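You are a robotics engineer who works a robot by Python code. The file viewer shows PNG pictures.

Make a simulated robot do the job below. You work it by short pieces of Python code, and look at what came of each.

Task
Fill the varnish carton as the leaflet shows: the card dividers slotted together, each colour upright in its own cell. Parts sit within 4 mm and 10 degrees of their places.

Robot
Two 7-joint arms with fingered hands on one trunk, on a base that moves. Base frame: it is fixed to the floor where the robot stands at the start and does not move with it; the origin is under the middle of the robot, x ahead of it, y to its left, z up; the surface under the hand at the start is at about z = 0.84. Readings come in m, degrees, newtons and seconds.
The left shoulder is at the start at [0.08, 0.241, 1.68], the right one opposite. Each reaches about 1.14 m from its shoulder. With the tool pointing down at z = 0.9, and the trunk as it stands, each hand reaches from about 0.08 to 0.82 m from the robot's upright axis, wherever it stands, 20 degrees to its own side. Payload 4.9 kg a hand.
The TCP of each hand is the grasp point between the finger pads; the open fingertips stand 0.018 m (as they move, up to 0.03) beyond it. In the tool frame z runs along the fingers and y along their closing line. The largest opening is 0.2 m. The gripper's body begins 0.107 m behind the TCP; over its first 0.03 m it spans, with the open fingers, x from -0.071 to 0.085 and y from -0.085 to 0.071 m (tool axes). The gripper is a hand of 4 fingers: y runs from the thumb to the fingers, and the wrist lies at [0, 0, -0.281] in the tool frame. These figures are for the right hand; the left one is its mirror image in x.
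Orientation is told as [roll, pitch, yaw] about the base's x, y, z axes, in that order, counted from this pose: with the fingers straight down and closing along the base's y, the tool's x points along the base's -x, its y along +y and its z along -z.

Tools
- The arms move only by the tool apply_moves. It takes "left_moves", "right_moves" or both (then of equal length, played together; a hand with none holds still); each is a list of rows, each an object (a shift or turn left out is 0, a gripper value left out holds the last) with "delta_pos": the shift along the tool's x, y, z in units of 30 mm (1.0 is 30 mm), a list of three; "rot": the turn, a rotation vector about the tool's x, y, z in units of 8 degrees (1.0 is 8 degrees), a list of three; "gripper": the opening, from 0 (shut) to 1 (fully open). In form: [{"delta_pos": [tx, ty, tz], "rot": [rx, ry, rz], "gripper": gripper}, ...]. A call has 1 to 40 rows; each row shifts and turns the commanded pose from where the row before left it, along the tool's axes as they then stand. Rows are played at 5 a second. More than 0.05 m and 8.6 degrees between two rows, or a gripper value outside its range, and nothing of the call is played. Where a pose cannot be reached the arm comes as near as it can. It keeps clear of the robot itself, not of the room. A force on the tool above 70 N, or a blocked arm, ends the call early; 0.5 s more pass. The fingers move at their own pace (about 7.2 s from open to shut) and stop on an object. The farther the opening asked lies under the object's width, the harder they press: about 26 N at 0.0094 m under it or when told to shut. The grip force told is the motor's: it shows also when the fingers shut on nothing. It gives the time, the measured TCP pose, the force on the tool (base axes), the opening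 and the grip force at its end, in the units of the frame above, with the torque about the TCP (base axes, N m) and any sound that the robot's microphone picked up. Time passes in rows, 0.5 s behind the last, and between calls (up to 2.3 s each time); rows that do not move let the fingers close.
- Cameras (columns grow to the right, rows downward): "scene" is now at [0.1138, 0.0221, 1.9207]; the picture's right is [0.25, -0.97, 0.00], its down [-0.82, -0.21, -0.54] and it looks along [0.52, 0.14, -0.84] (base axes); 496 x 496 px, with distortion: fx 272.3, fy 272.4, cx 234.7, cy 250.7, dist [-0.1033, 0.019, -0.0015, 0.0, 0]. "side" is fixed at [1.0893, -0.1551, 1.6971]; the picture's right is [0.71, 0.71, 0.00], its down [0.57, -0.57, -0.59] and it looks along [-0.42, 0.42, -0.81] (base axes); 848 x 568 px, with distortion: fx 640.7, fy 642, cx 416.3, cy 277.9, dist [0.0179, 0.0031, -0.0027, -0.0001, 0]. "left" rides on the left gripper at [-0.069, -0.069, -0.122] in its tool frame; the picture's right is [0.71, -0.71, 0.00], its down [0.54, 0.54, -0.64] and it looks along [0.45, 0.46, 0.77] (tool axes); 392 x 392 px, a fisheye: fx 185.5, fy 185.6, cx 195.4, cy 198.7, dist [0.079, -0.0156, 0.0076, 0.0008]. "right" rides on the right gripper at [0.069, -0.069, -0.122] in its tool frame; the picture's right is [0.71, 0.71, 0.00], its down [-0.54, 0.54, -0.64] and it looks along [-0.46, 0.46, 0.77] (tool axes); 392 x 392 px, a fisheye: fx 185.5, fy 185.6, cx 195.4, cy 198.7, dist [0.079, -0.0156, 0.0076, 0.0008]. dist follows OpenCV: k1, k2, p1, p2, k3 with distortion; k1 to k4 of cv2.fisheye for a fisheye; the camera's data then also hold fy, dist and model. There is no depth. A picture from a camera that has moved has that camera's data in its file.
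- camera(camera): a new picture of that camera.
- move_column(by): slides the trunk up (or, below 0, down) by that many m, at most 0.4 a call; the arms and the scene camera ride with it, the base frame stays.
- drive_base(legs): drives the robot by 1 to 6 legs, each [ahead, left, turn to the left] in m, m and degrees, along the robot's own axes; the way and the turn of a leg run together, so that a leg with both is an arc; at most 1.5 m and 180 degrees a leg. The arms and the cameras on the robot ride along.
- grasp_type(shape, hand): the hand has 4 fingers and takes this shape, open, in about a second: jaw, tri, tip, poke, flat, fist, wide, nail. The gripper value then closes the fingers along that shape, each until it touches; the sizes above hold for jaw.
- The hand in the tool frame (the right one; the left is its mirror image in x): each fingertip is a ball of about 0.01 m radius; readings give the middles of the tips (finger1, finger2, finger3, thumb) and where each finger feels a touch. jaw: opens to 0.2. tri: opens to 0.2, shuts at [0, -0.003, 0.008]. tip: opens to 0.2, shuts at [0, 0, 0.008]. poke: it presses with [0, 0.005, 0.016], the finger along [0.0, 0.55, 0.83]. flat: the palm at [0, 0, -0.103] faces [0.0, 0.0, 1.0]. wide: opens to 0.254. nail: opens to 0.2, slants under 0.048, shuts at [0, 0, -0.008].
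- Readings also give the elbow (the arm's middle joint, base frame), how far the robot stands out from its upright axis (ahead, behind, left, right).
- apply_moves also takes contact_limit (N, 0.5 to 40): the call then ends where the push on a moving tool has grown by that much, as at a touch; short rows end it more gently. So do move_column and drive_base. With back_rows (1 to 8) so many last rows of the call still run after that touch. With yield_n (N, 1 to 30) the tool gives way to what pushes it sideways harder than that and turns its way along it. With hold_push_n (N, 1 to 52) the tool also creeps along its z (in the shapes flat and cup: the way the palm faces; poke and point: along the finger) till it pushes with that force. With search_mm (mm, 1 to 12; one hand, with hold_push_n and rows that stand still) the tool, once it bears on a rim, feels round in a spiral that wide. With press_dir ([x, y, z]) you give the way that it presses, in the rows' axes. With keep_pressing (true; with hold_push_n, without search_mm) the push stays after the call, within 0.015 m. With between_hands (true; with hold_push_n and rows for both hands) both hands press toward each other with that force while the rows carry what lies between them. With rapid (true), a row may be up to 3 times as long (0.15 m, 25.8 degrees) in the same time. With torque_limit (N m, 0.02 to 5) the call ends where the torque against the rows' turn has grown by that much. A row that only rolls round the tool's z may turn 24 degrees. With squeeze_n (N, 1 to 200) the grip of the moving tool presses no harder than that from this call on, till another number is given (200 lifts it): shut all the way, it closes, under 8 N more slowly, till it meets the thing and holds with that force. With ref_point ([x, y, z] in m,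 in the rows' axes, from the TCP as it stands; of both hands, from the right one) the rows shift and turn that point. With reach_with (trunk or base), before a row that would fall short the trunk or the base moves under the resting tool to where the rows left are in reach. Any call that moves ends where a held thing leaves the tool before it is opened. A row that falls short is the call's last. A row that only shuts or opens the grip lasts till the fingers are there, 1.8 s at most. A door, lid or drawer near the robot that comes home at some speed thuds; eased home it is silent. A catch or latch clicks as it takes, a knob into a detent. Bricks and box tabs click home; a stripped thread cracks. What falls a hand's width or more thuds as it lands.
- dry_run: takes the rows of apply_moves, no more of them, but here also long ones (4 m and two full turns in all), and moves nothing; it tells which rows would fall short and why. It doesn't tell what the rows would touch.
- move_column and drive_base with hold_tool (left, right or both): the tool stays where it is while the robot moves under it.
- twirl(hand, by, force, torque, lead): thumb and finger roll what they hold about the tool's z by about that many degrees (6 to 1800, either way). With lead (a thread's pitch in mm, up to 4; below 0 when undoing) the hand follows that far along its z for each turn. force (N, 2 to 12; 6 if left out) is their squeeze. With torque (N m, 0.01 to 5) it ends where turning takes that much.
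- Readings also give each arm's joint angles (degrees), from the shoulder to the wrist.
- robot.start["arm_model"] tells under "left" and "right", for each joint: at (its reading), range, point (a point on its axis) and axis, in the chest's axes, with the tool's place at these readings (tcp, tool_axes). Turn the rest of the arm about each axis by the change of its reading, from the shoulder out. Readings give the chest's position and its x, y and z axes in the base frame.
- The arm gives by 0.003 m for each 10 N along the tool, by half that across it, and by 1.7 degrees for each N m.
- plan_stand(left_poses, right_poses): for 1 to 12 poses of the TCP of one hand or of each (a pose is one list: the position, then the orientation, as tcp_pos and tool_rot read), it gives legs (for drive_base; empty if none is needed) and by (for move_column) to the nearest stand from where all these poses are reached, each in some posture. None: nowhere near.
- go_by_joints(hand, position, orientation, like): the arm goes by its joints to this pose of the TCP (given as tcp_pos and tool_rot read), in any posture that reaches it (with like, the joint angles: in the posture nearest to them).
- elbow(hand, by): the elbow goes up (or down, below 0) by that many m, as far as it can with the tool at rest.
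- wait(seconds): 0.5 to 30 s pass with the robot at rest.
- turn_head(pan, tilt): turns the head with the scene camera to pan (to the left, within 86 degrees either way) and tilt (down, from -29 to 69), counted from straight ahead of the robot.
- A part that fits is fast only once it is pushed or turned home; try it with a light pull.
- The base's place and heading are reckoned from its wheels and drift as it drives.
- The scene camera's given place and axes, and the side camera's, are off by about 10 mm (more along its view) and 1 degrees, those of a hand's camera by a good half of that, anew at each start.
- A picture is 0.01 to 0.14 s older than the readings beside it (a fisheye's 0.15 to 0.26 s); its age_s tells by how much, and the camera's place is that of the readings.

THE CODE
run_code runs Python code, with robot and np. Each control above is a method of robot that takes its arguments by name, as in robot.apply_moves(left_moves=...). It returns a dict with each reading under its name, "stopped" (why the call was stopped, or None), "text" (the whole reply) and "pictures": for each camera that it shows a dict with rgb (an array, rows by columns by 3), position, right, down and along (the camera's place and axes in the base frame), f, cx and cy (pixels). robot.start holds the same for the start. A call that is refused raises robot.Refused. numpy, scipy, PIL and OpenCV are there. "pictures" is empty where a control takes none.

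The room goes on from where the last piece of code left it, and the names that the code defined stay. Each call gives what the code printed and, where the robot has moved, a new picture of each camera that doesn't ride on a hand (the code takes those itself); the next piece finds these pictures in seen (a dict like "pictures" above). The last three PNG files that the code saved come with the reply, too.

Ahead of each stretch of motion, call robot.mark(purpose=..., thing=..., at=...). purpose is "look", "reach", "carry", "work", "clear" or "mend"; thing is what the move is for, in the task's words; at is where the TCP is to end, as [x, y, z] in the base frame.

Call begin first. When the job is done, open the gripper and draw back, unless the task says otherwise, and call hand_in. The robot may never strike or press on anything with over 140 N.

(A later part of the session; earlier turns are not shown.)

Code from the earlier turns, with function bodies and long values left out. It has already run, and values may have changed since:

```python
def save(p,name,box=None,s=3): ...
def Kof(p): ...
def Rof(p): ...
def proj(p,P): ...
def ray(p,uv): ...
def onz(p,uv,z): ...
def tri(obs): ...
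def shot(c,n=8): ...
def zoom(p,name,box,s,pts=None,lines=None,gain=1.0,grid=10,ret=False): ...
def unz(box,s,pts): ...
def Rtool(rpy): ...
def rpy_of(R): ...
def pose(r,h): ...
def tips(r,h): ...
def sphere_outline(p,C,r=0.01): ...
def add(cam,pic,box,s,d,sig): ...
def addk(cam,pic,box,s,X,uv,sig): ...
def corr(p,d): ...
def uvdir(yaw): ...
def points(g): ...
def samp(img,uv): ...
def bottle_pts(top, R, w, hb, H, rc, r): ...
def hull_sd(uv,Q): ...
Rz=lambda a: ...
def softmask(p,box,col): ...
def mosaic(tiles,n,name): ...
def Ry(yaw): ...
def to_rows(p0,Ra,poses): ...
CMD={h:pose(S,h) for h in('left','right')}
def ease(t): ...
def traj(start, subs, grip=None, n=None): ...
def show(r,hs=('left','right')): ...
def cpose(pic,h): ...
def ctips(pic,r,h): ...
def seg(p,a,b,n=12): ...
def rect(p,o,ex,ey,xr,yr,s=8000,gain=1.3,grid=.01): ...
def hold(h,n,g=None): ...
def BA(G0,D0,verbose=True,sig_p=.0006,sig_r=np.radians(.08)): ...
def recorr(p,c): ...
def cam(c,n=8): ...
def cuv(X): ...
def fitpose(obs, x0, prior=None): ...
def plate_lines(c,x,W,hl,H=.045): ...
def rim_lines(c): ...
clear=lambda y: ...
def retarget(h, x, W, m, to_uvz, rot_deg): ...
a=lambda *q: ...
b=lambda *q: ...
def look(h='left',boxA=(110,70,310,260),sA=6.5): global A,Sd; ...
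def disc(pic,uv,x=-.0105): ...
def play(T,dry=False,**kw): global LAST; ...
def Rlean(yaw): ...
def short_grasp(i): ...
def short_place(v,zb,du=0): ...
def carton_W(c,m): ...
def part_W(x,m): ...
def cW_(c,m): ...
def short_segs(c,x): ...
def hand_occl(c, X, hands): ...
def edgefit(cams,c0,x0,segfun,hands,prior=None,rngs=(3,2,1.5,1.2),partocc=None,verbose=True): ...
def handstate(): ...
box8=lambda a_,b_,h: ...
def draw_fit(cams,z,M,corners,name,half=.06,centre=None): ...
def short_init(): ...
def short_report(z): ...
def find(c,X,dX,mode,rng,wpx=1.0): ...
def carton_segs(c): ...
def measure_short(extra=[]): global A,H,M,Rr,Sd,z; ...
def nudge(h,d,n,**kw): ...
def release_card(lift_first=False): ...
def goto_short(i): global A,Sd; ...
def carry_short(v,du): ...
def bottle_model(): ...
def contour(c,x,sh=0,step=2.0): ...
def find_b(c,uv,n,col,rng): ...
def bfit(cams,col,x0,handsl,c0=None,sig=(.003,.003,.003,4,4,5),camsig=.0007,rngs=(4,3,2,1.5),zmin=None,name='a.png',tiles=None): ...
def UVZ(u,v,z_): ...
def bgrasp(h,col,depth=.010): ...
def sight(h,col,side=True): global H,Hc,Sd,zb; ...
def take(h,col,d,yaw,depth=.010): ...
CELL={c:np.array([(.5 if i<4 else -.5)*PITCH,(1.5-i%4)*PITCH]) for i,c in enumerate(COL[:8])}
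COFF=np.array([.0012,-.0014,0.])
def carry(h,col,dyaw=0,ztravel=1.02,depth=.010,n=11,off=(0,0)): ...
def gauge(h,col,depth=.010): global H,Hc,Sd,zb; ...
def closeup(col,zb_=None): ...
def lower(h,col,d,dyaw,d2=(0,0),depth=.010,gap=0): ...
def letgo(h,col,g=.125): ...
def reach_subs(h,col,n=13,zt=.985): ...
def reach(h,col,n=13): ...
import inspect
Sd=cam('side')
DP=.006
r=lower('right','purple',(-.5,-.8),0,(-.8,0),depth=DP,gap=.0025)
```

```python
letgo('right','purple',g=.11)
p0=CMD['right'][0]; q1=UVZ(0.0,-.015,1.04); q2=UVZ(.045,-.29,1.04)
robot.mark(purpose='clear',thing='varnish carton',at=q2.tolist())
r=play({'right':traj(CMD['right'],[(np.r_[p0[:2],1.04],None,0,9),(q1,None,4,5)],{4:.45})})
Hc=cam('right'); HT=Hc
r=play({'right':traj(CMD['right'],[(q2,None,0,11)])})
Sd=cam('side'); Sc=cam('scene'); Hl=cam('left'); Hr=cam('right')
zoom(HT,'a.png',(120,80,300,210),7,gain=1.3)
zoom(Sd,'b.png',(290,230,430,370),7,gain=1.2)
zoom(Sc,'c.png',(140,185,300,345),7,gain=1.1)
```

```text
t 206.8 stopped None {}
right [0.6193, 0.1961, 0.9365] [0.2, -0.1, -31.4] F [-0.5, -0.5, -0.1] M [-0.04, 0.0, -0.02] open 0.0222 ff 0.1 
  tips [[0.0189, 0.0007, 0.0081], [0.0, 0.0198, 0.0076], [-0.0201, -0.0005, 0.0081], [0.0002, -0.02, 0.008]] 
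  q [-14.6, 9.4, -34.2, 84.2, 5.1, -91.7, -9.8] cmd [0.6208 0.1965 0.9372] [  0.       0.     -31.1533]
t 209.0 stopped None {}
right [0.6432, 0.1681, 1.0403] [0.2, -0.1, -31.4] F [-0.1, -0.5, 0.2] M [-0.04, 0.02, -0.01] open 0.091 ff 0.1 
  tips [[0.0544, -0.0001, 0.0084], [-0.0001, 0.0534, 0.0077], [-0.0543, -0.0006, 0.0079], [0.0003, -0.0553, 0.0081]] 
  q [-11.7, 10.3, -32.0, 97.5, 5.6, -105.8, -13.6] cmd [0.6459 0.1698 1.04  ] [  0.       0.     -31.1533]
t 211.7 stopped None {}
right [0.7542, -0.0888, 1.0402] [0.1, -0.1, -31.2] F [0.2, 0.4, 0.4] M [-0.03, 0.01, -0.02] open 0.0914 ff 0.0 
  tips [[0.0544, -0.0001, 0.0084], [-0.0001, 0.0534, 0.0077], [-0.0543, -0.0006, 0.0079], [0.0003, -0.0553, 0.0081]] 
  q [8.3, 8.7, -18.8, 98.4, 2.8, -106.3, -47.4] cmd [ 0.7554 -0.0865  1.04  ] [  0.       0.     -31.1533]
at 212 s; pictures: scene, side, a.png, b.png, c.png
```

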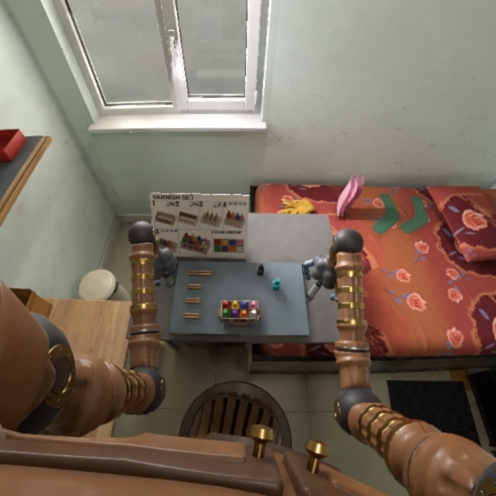

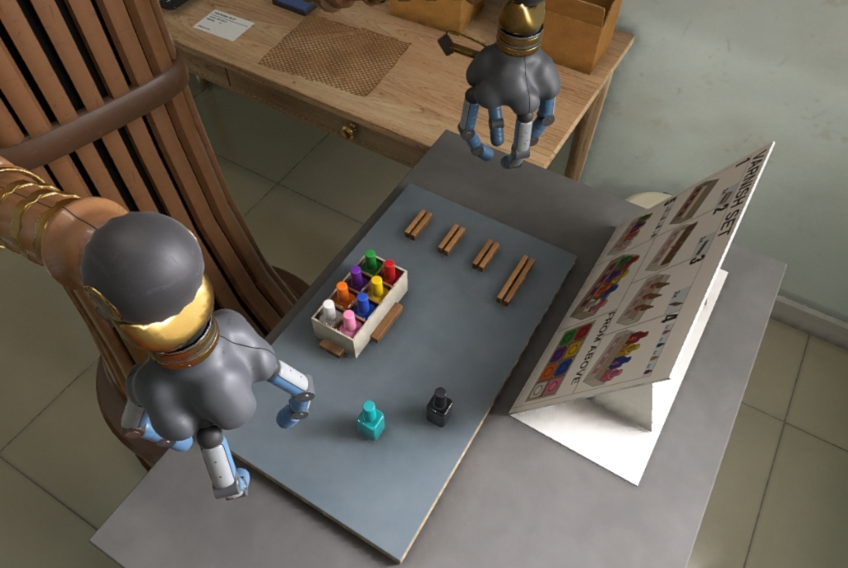

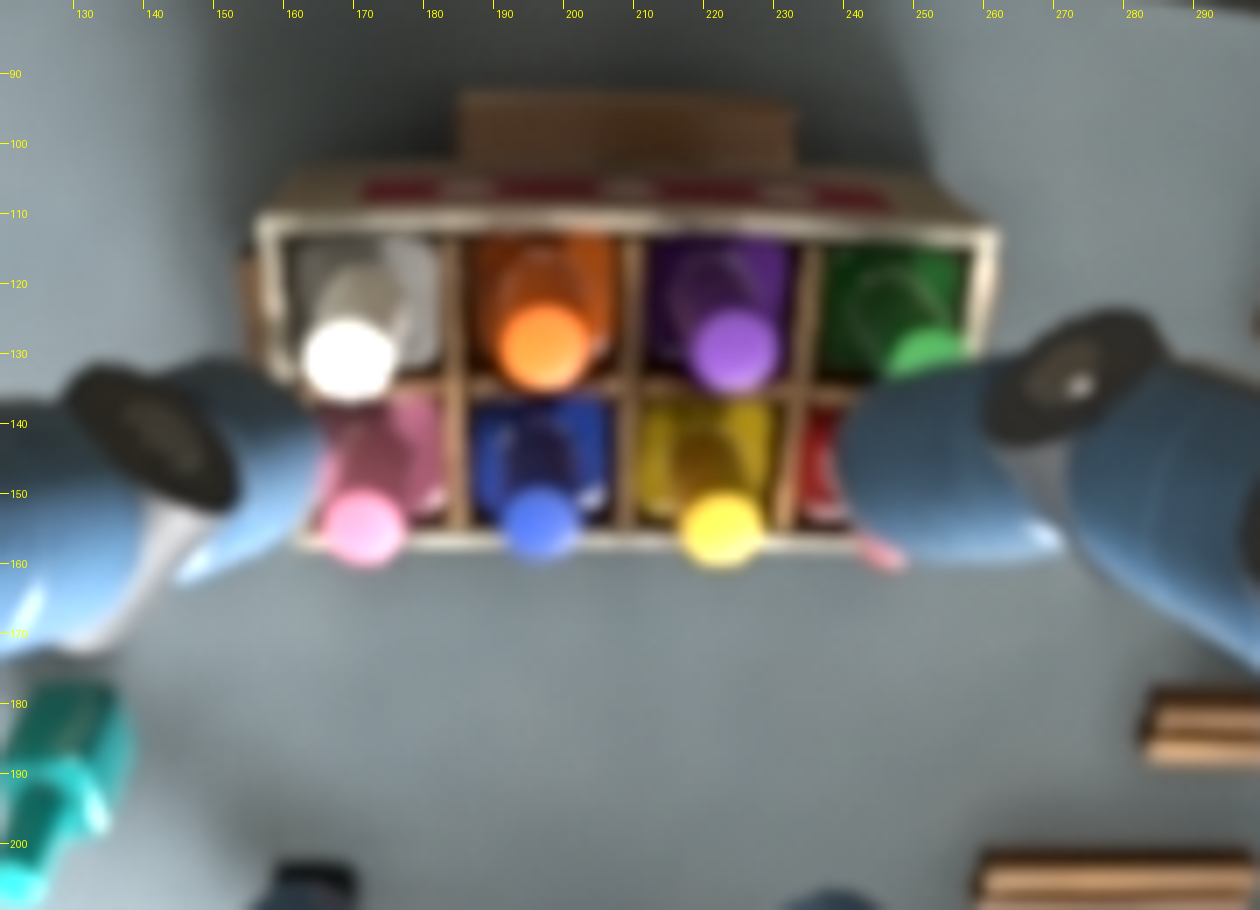

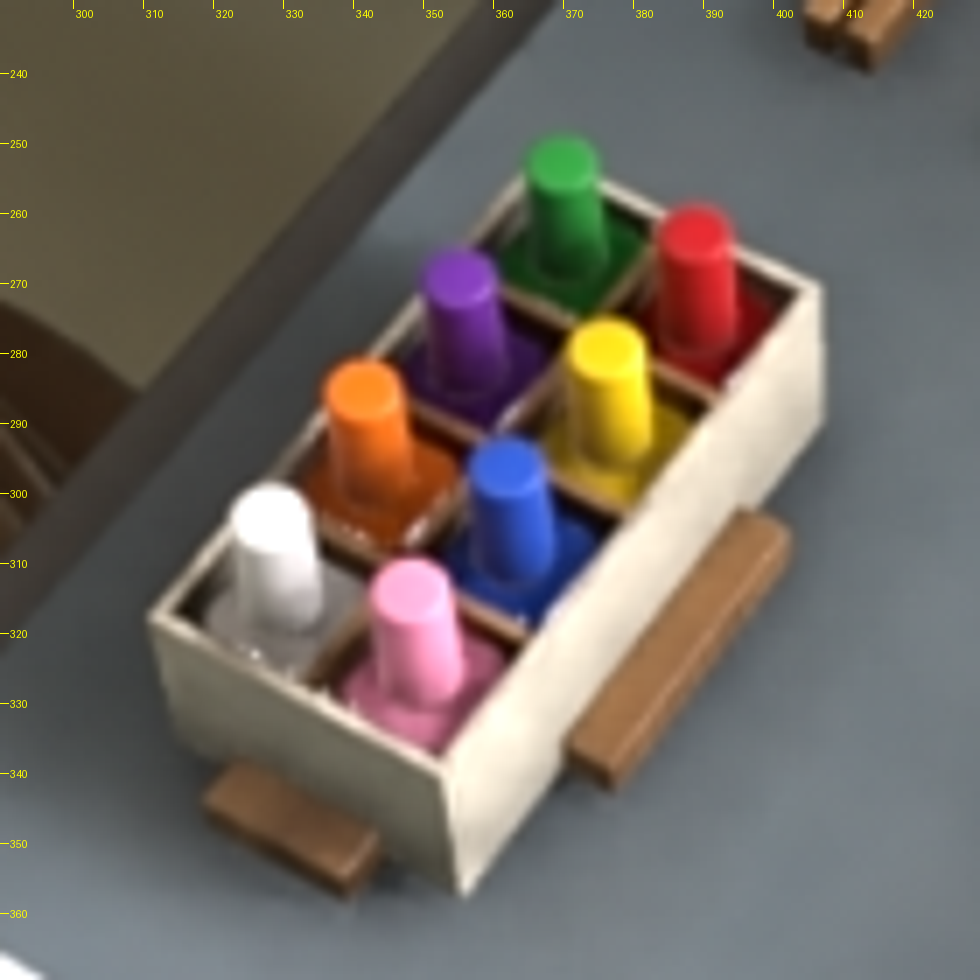

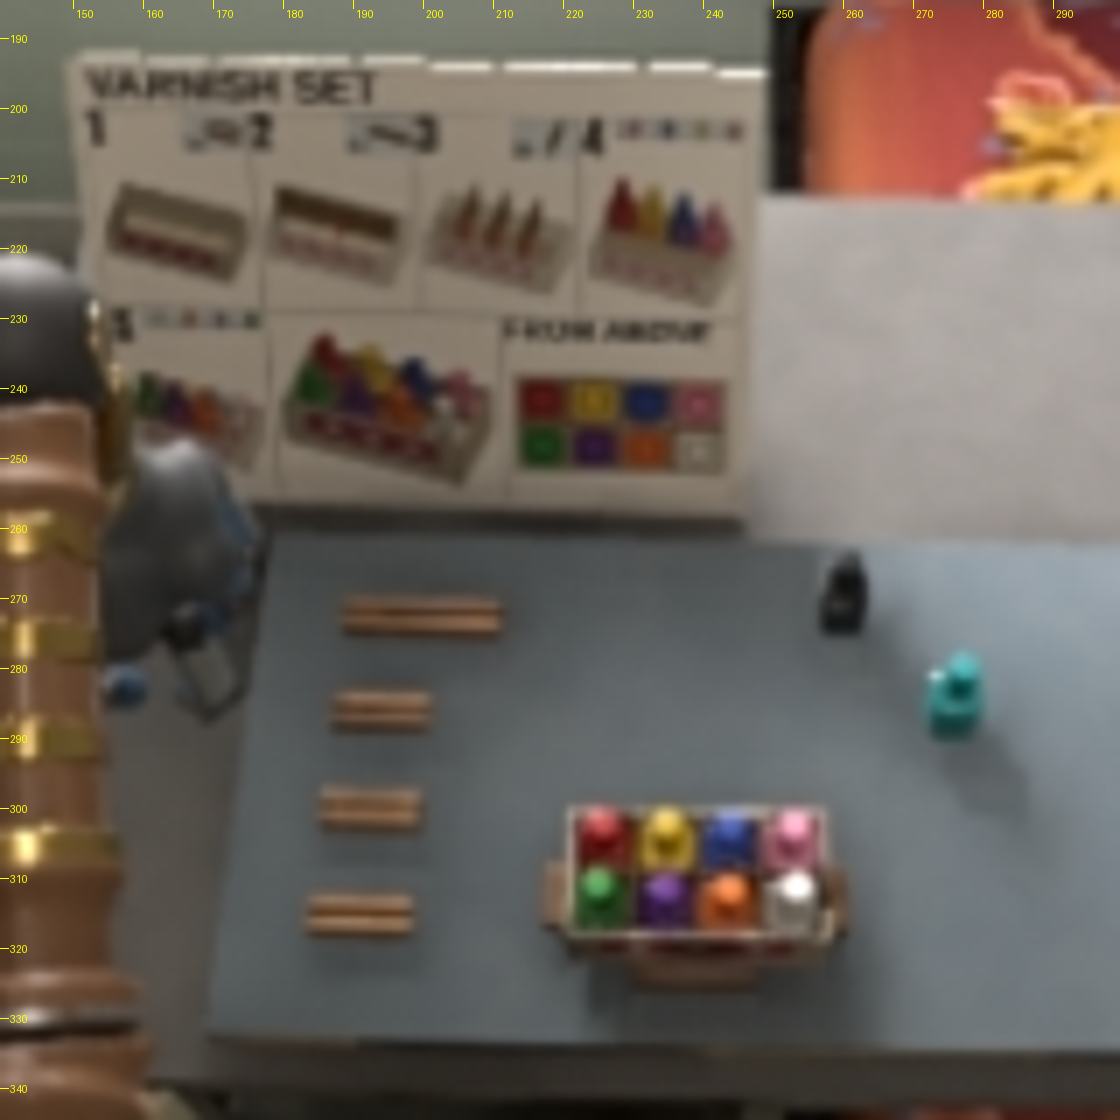

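```python
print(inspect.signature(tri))
zs=lambda x,y:(290+x/7-.5,230+y/7-.5); zh=lambda x,y:(120+x/7-.5,80+y/7-.5)
S={'green':zs(561,163),'purple':zs(460,277),'orange':zs(363,389),'white':zs(271,515),'red':zs(697,232),'yellow':zs(607,348),'blue':zs(506,467),'pink':zs(412,591)}
Hh={'white':zh(349,359),'orange':zh(544,347),'purple':zh(735,352),'pink':zh(363,531),'blue':zh(541,525),'yellow':zh(722,531)}
for k,s in S.items():
    p=np.array(onz(Sd,[list(s)],.9332)).reshape(-1,3)[0]; c=(CELL[k]+COFF[:2])*1000
    out=f"{k:7s} side: off {np.round(cuv(p)[:2]-c,1)}"
    if k in Hh:
        a=Sd['position']; da=p-a; b=HT['position']; db=np.array(onz(HT,[list(Hh[k])],.9332)).reshape(-1,3)[0]-b
        t=np.linalg.lstsq(np.c_[da,-db],b-a,rcond=None)[0]; X=(a+t[0]*da+b+t[1]*db)/2
        out+=f"  two views: off {np.round(cuv(X)[:2]-c,1)} z {X[2]*1000:.1f}"
    print(out)
from PIL import Image
A=robot.start['pictures']['side']['rgb']; B=robot.camera(camera='side')['pictures']['side']['rgb']
Image.fromarray(np.hstack([np.asarray(A)[130:568,250:800],np.asarray(B)[130:568,250:800]]).astype(np.uint8)).resize((1650,657)).save('a.png')
```

```text
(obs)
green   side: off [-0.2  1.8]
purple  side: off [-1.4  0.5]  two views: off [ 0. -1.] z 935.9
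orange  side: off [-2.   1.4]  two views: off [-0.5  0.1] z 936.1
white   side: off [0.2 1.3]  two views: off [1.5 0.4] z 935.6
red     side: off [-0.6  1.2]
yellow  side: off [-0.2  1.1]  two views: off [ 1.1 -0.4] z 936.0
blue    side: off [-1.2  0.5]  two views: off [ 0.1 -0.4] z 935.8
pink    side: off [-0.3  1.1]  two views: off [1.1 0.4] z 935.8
at 212 s; pictures: a.png
```

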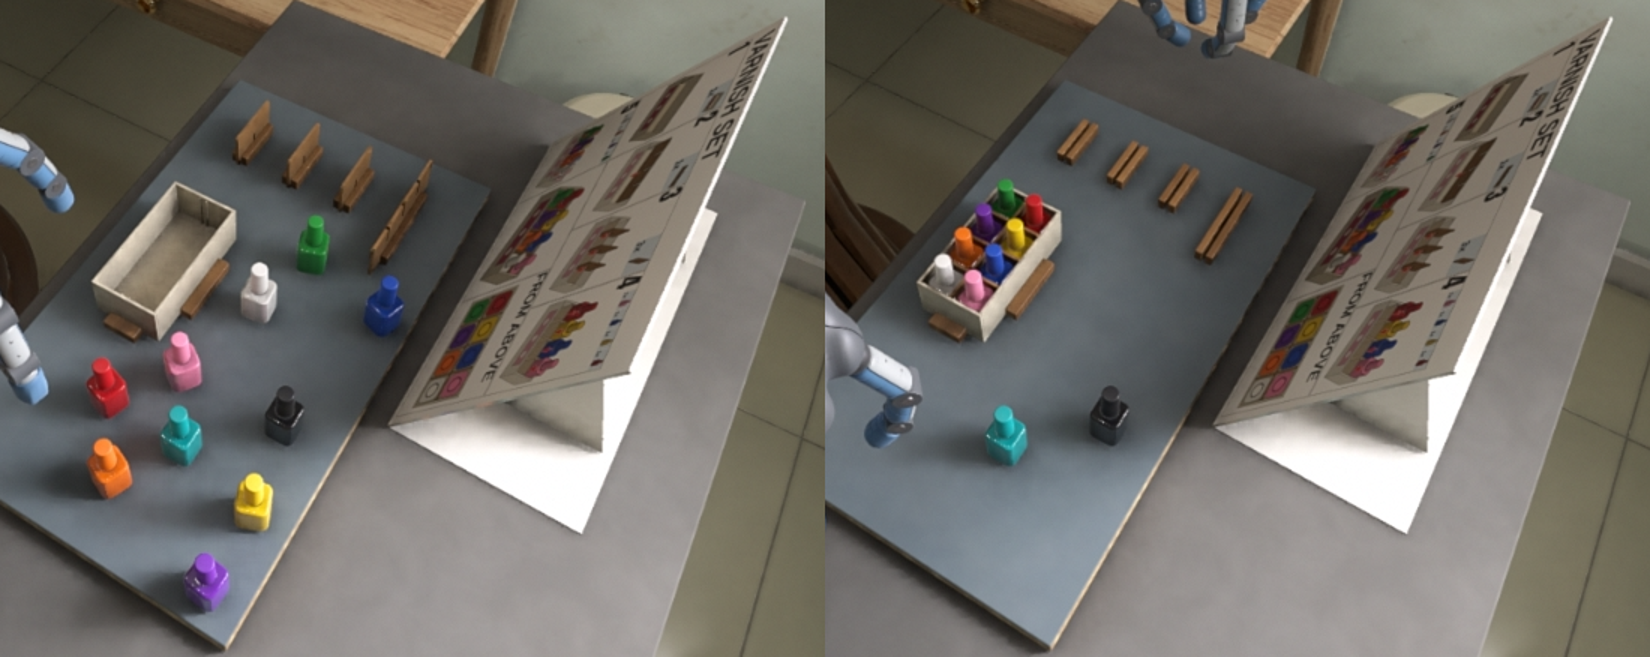

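Request:
hand_in()

```text
Handed in.
```

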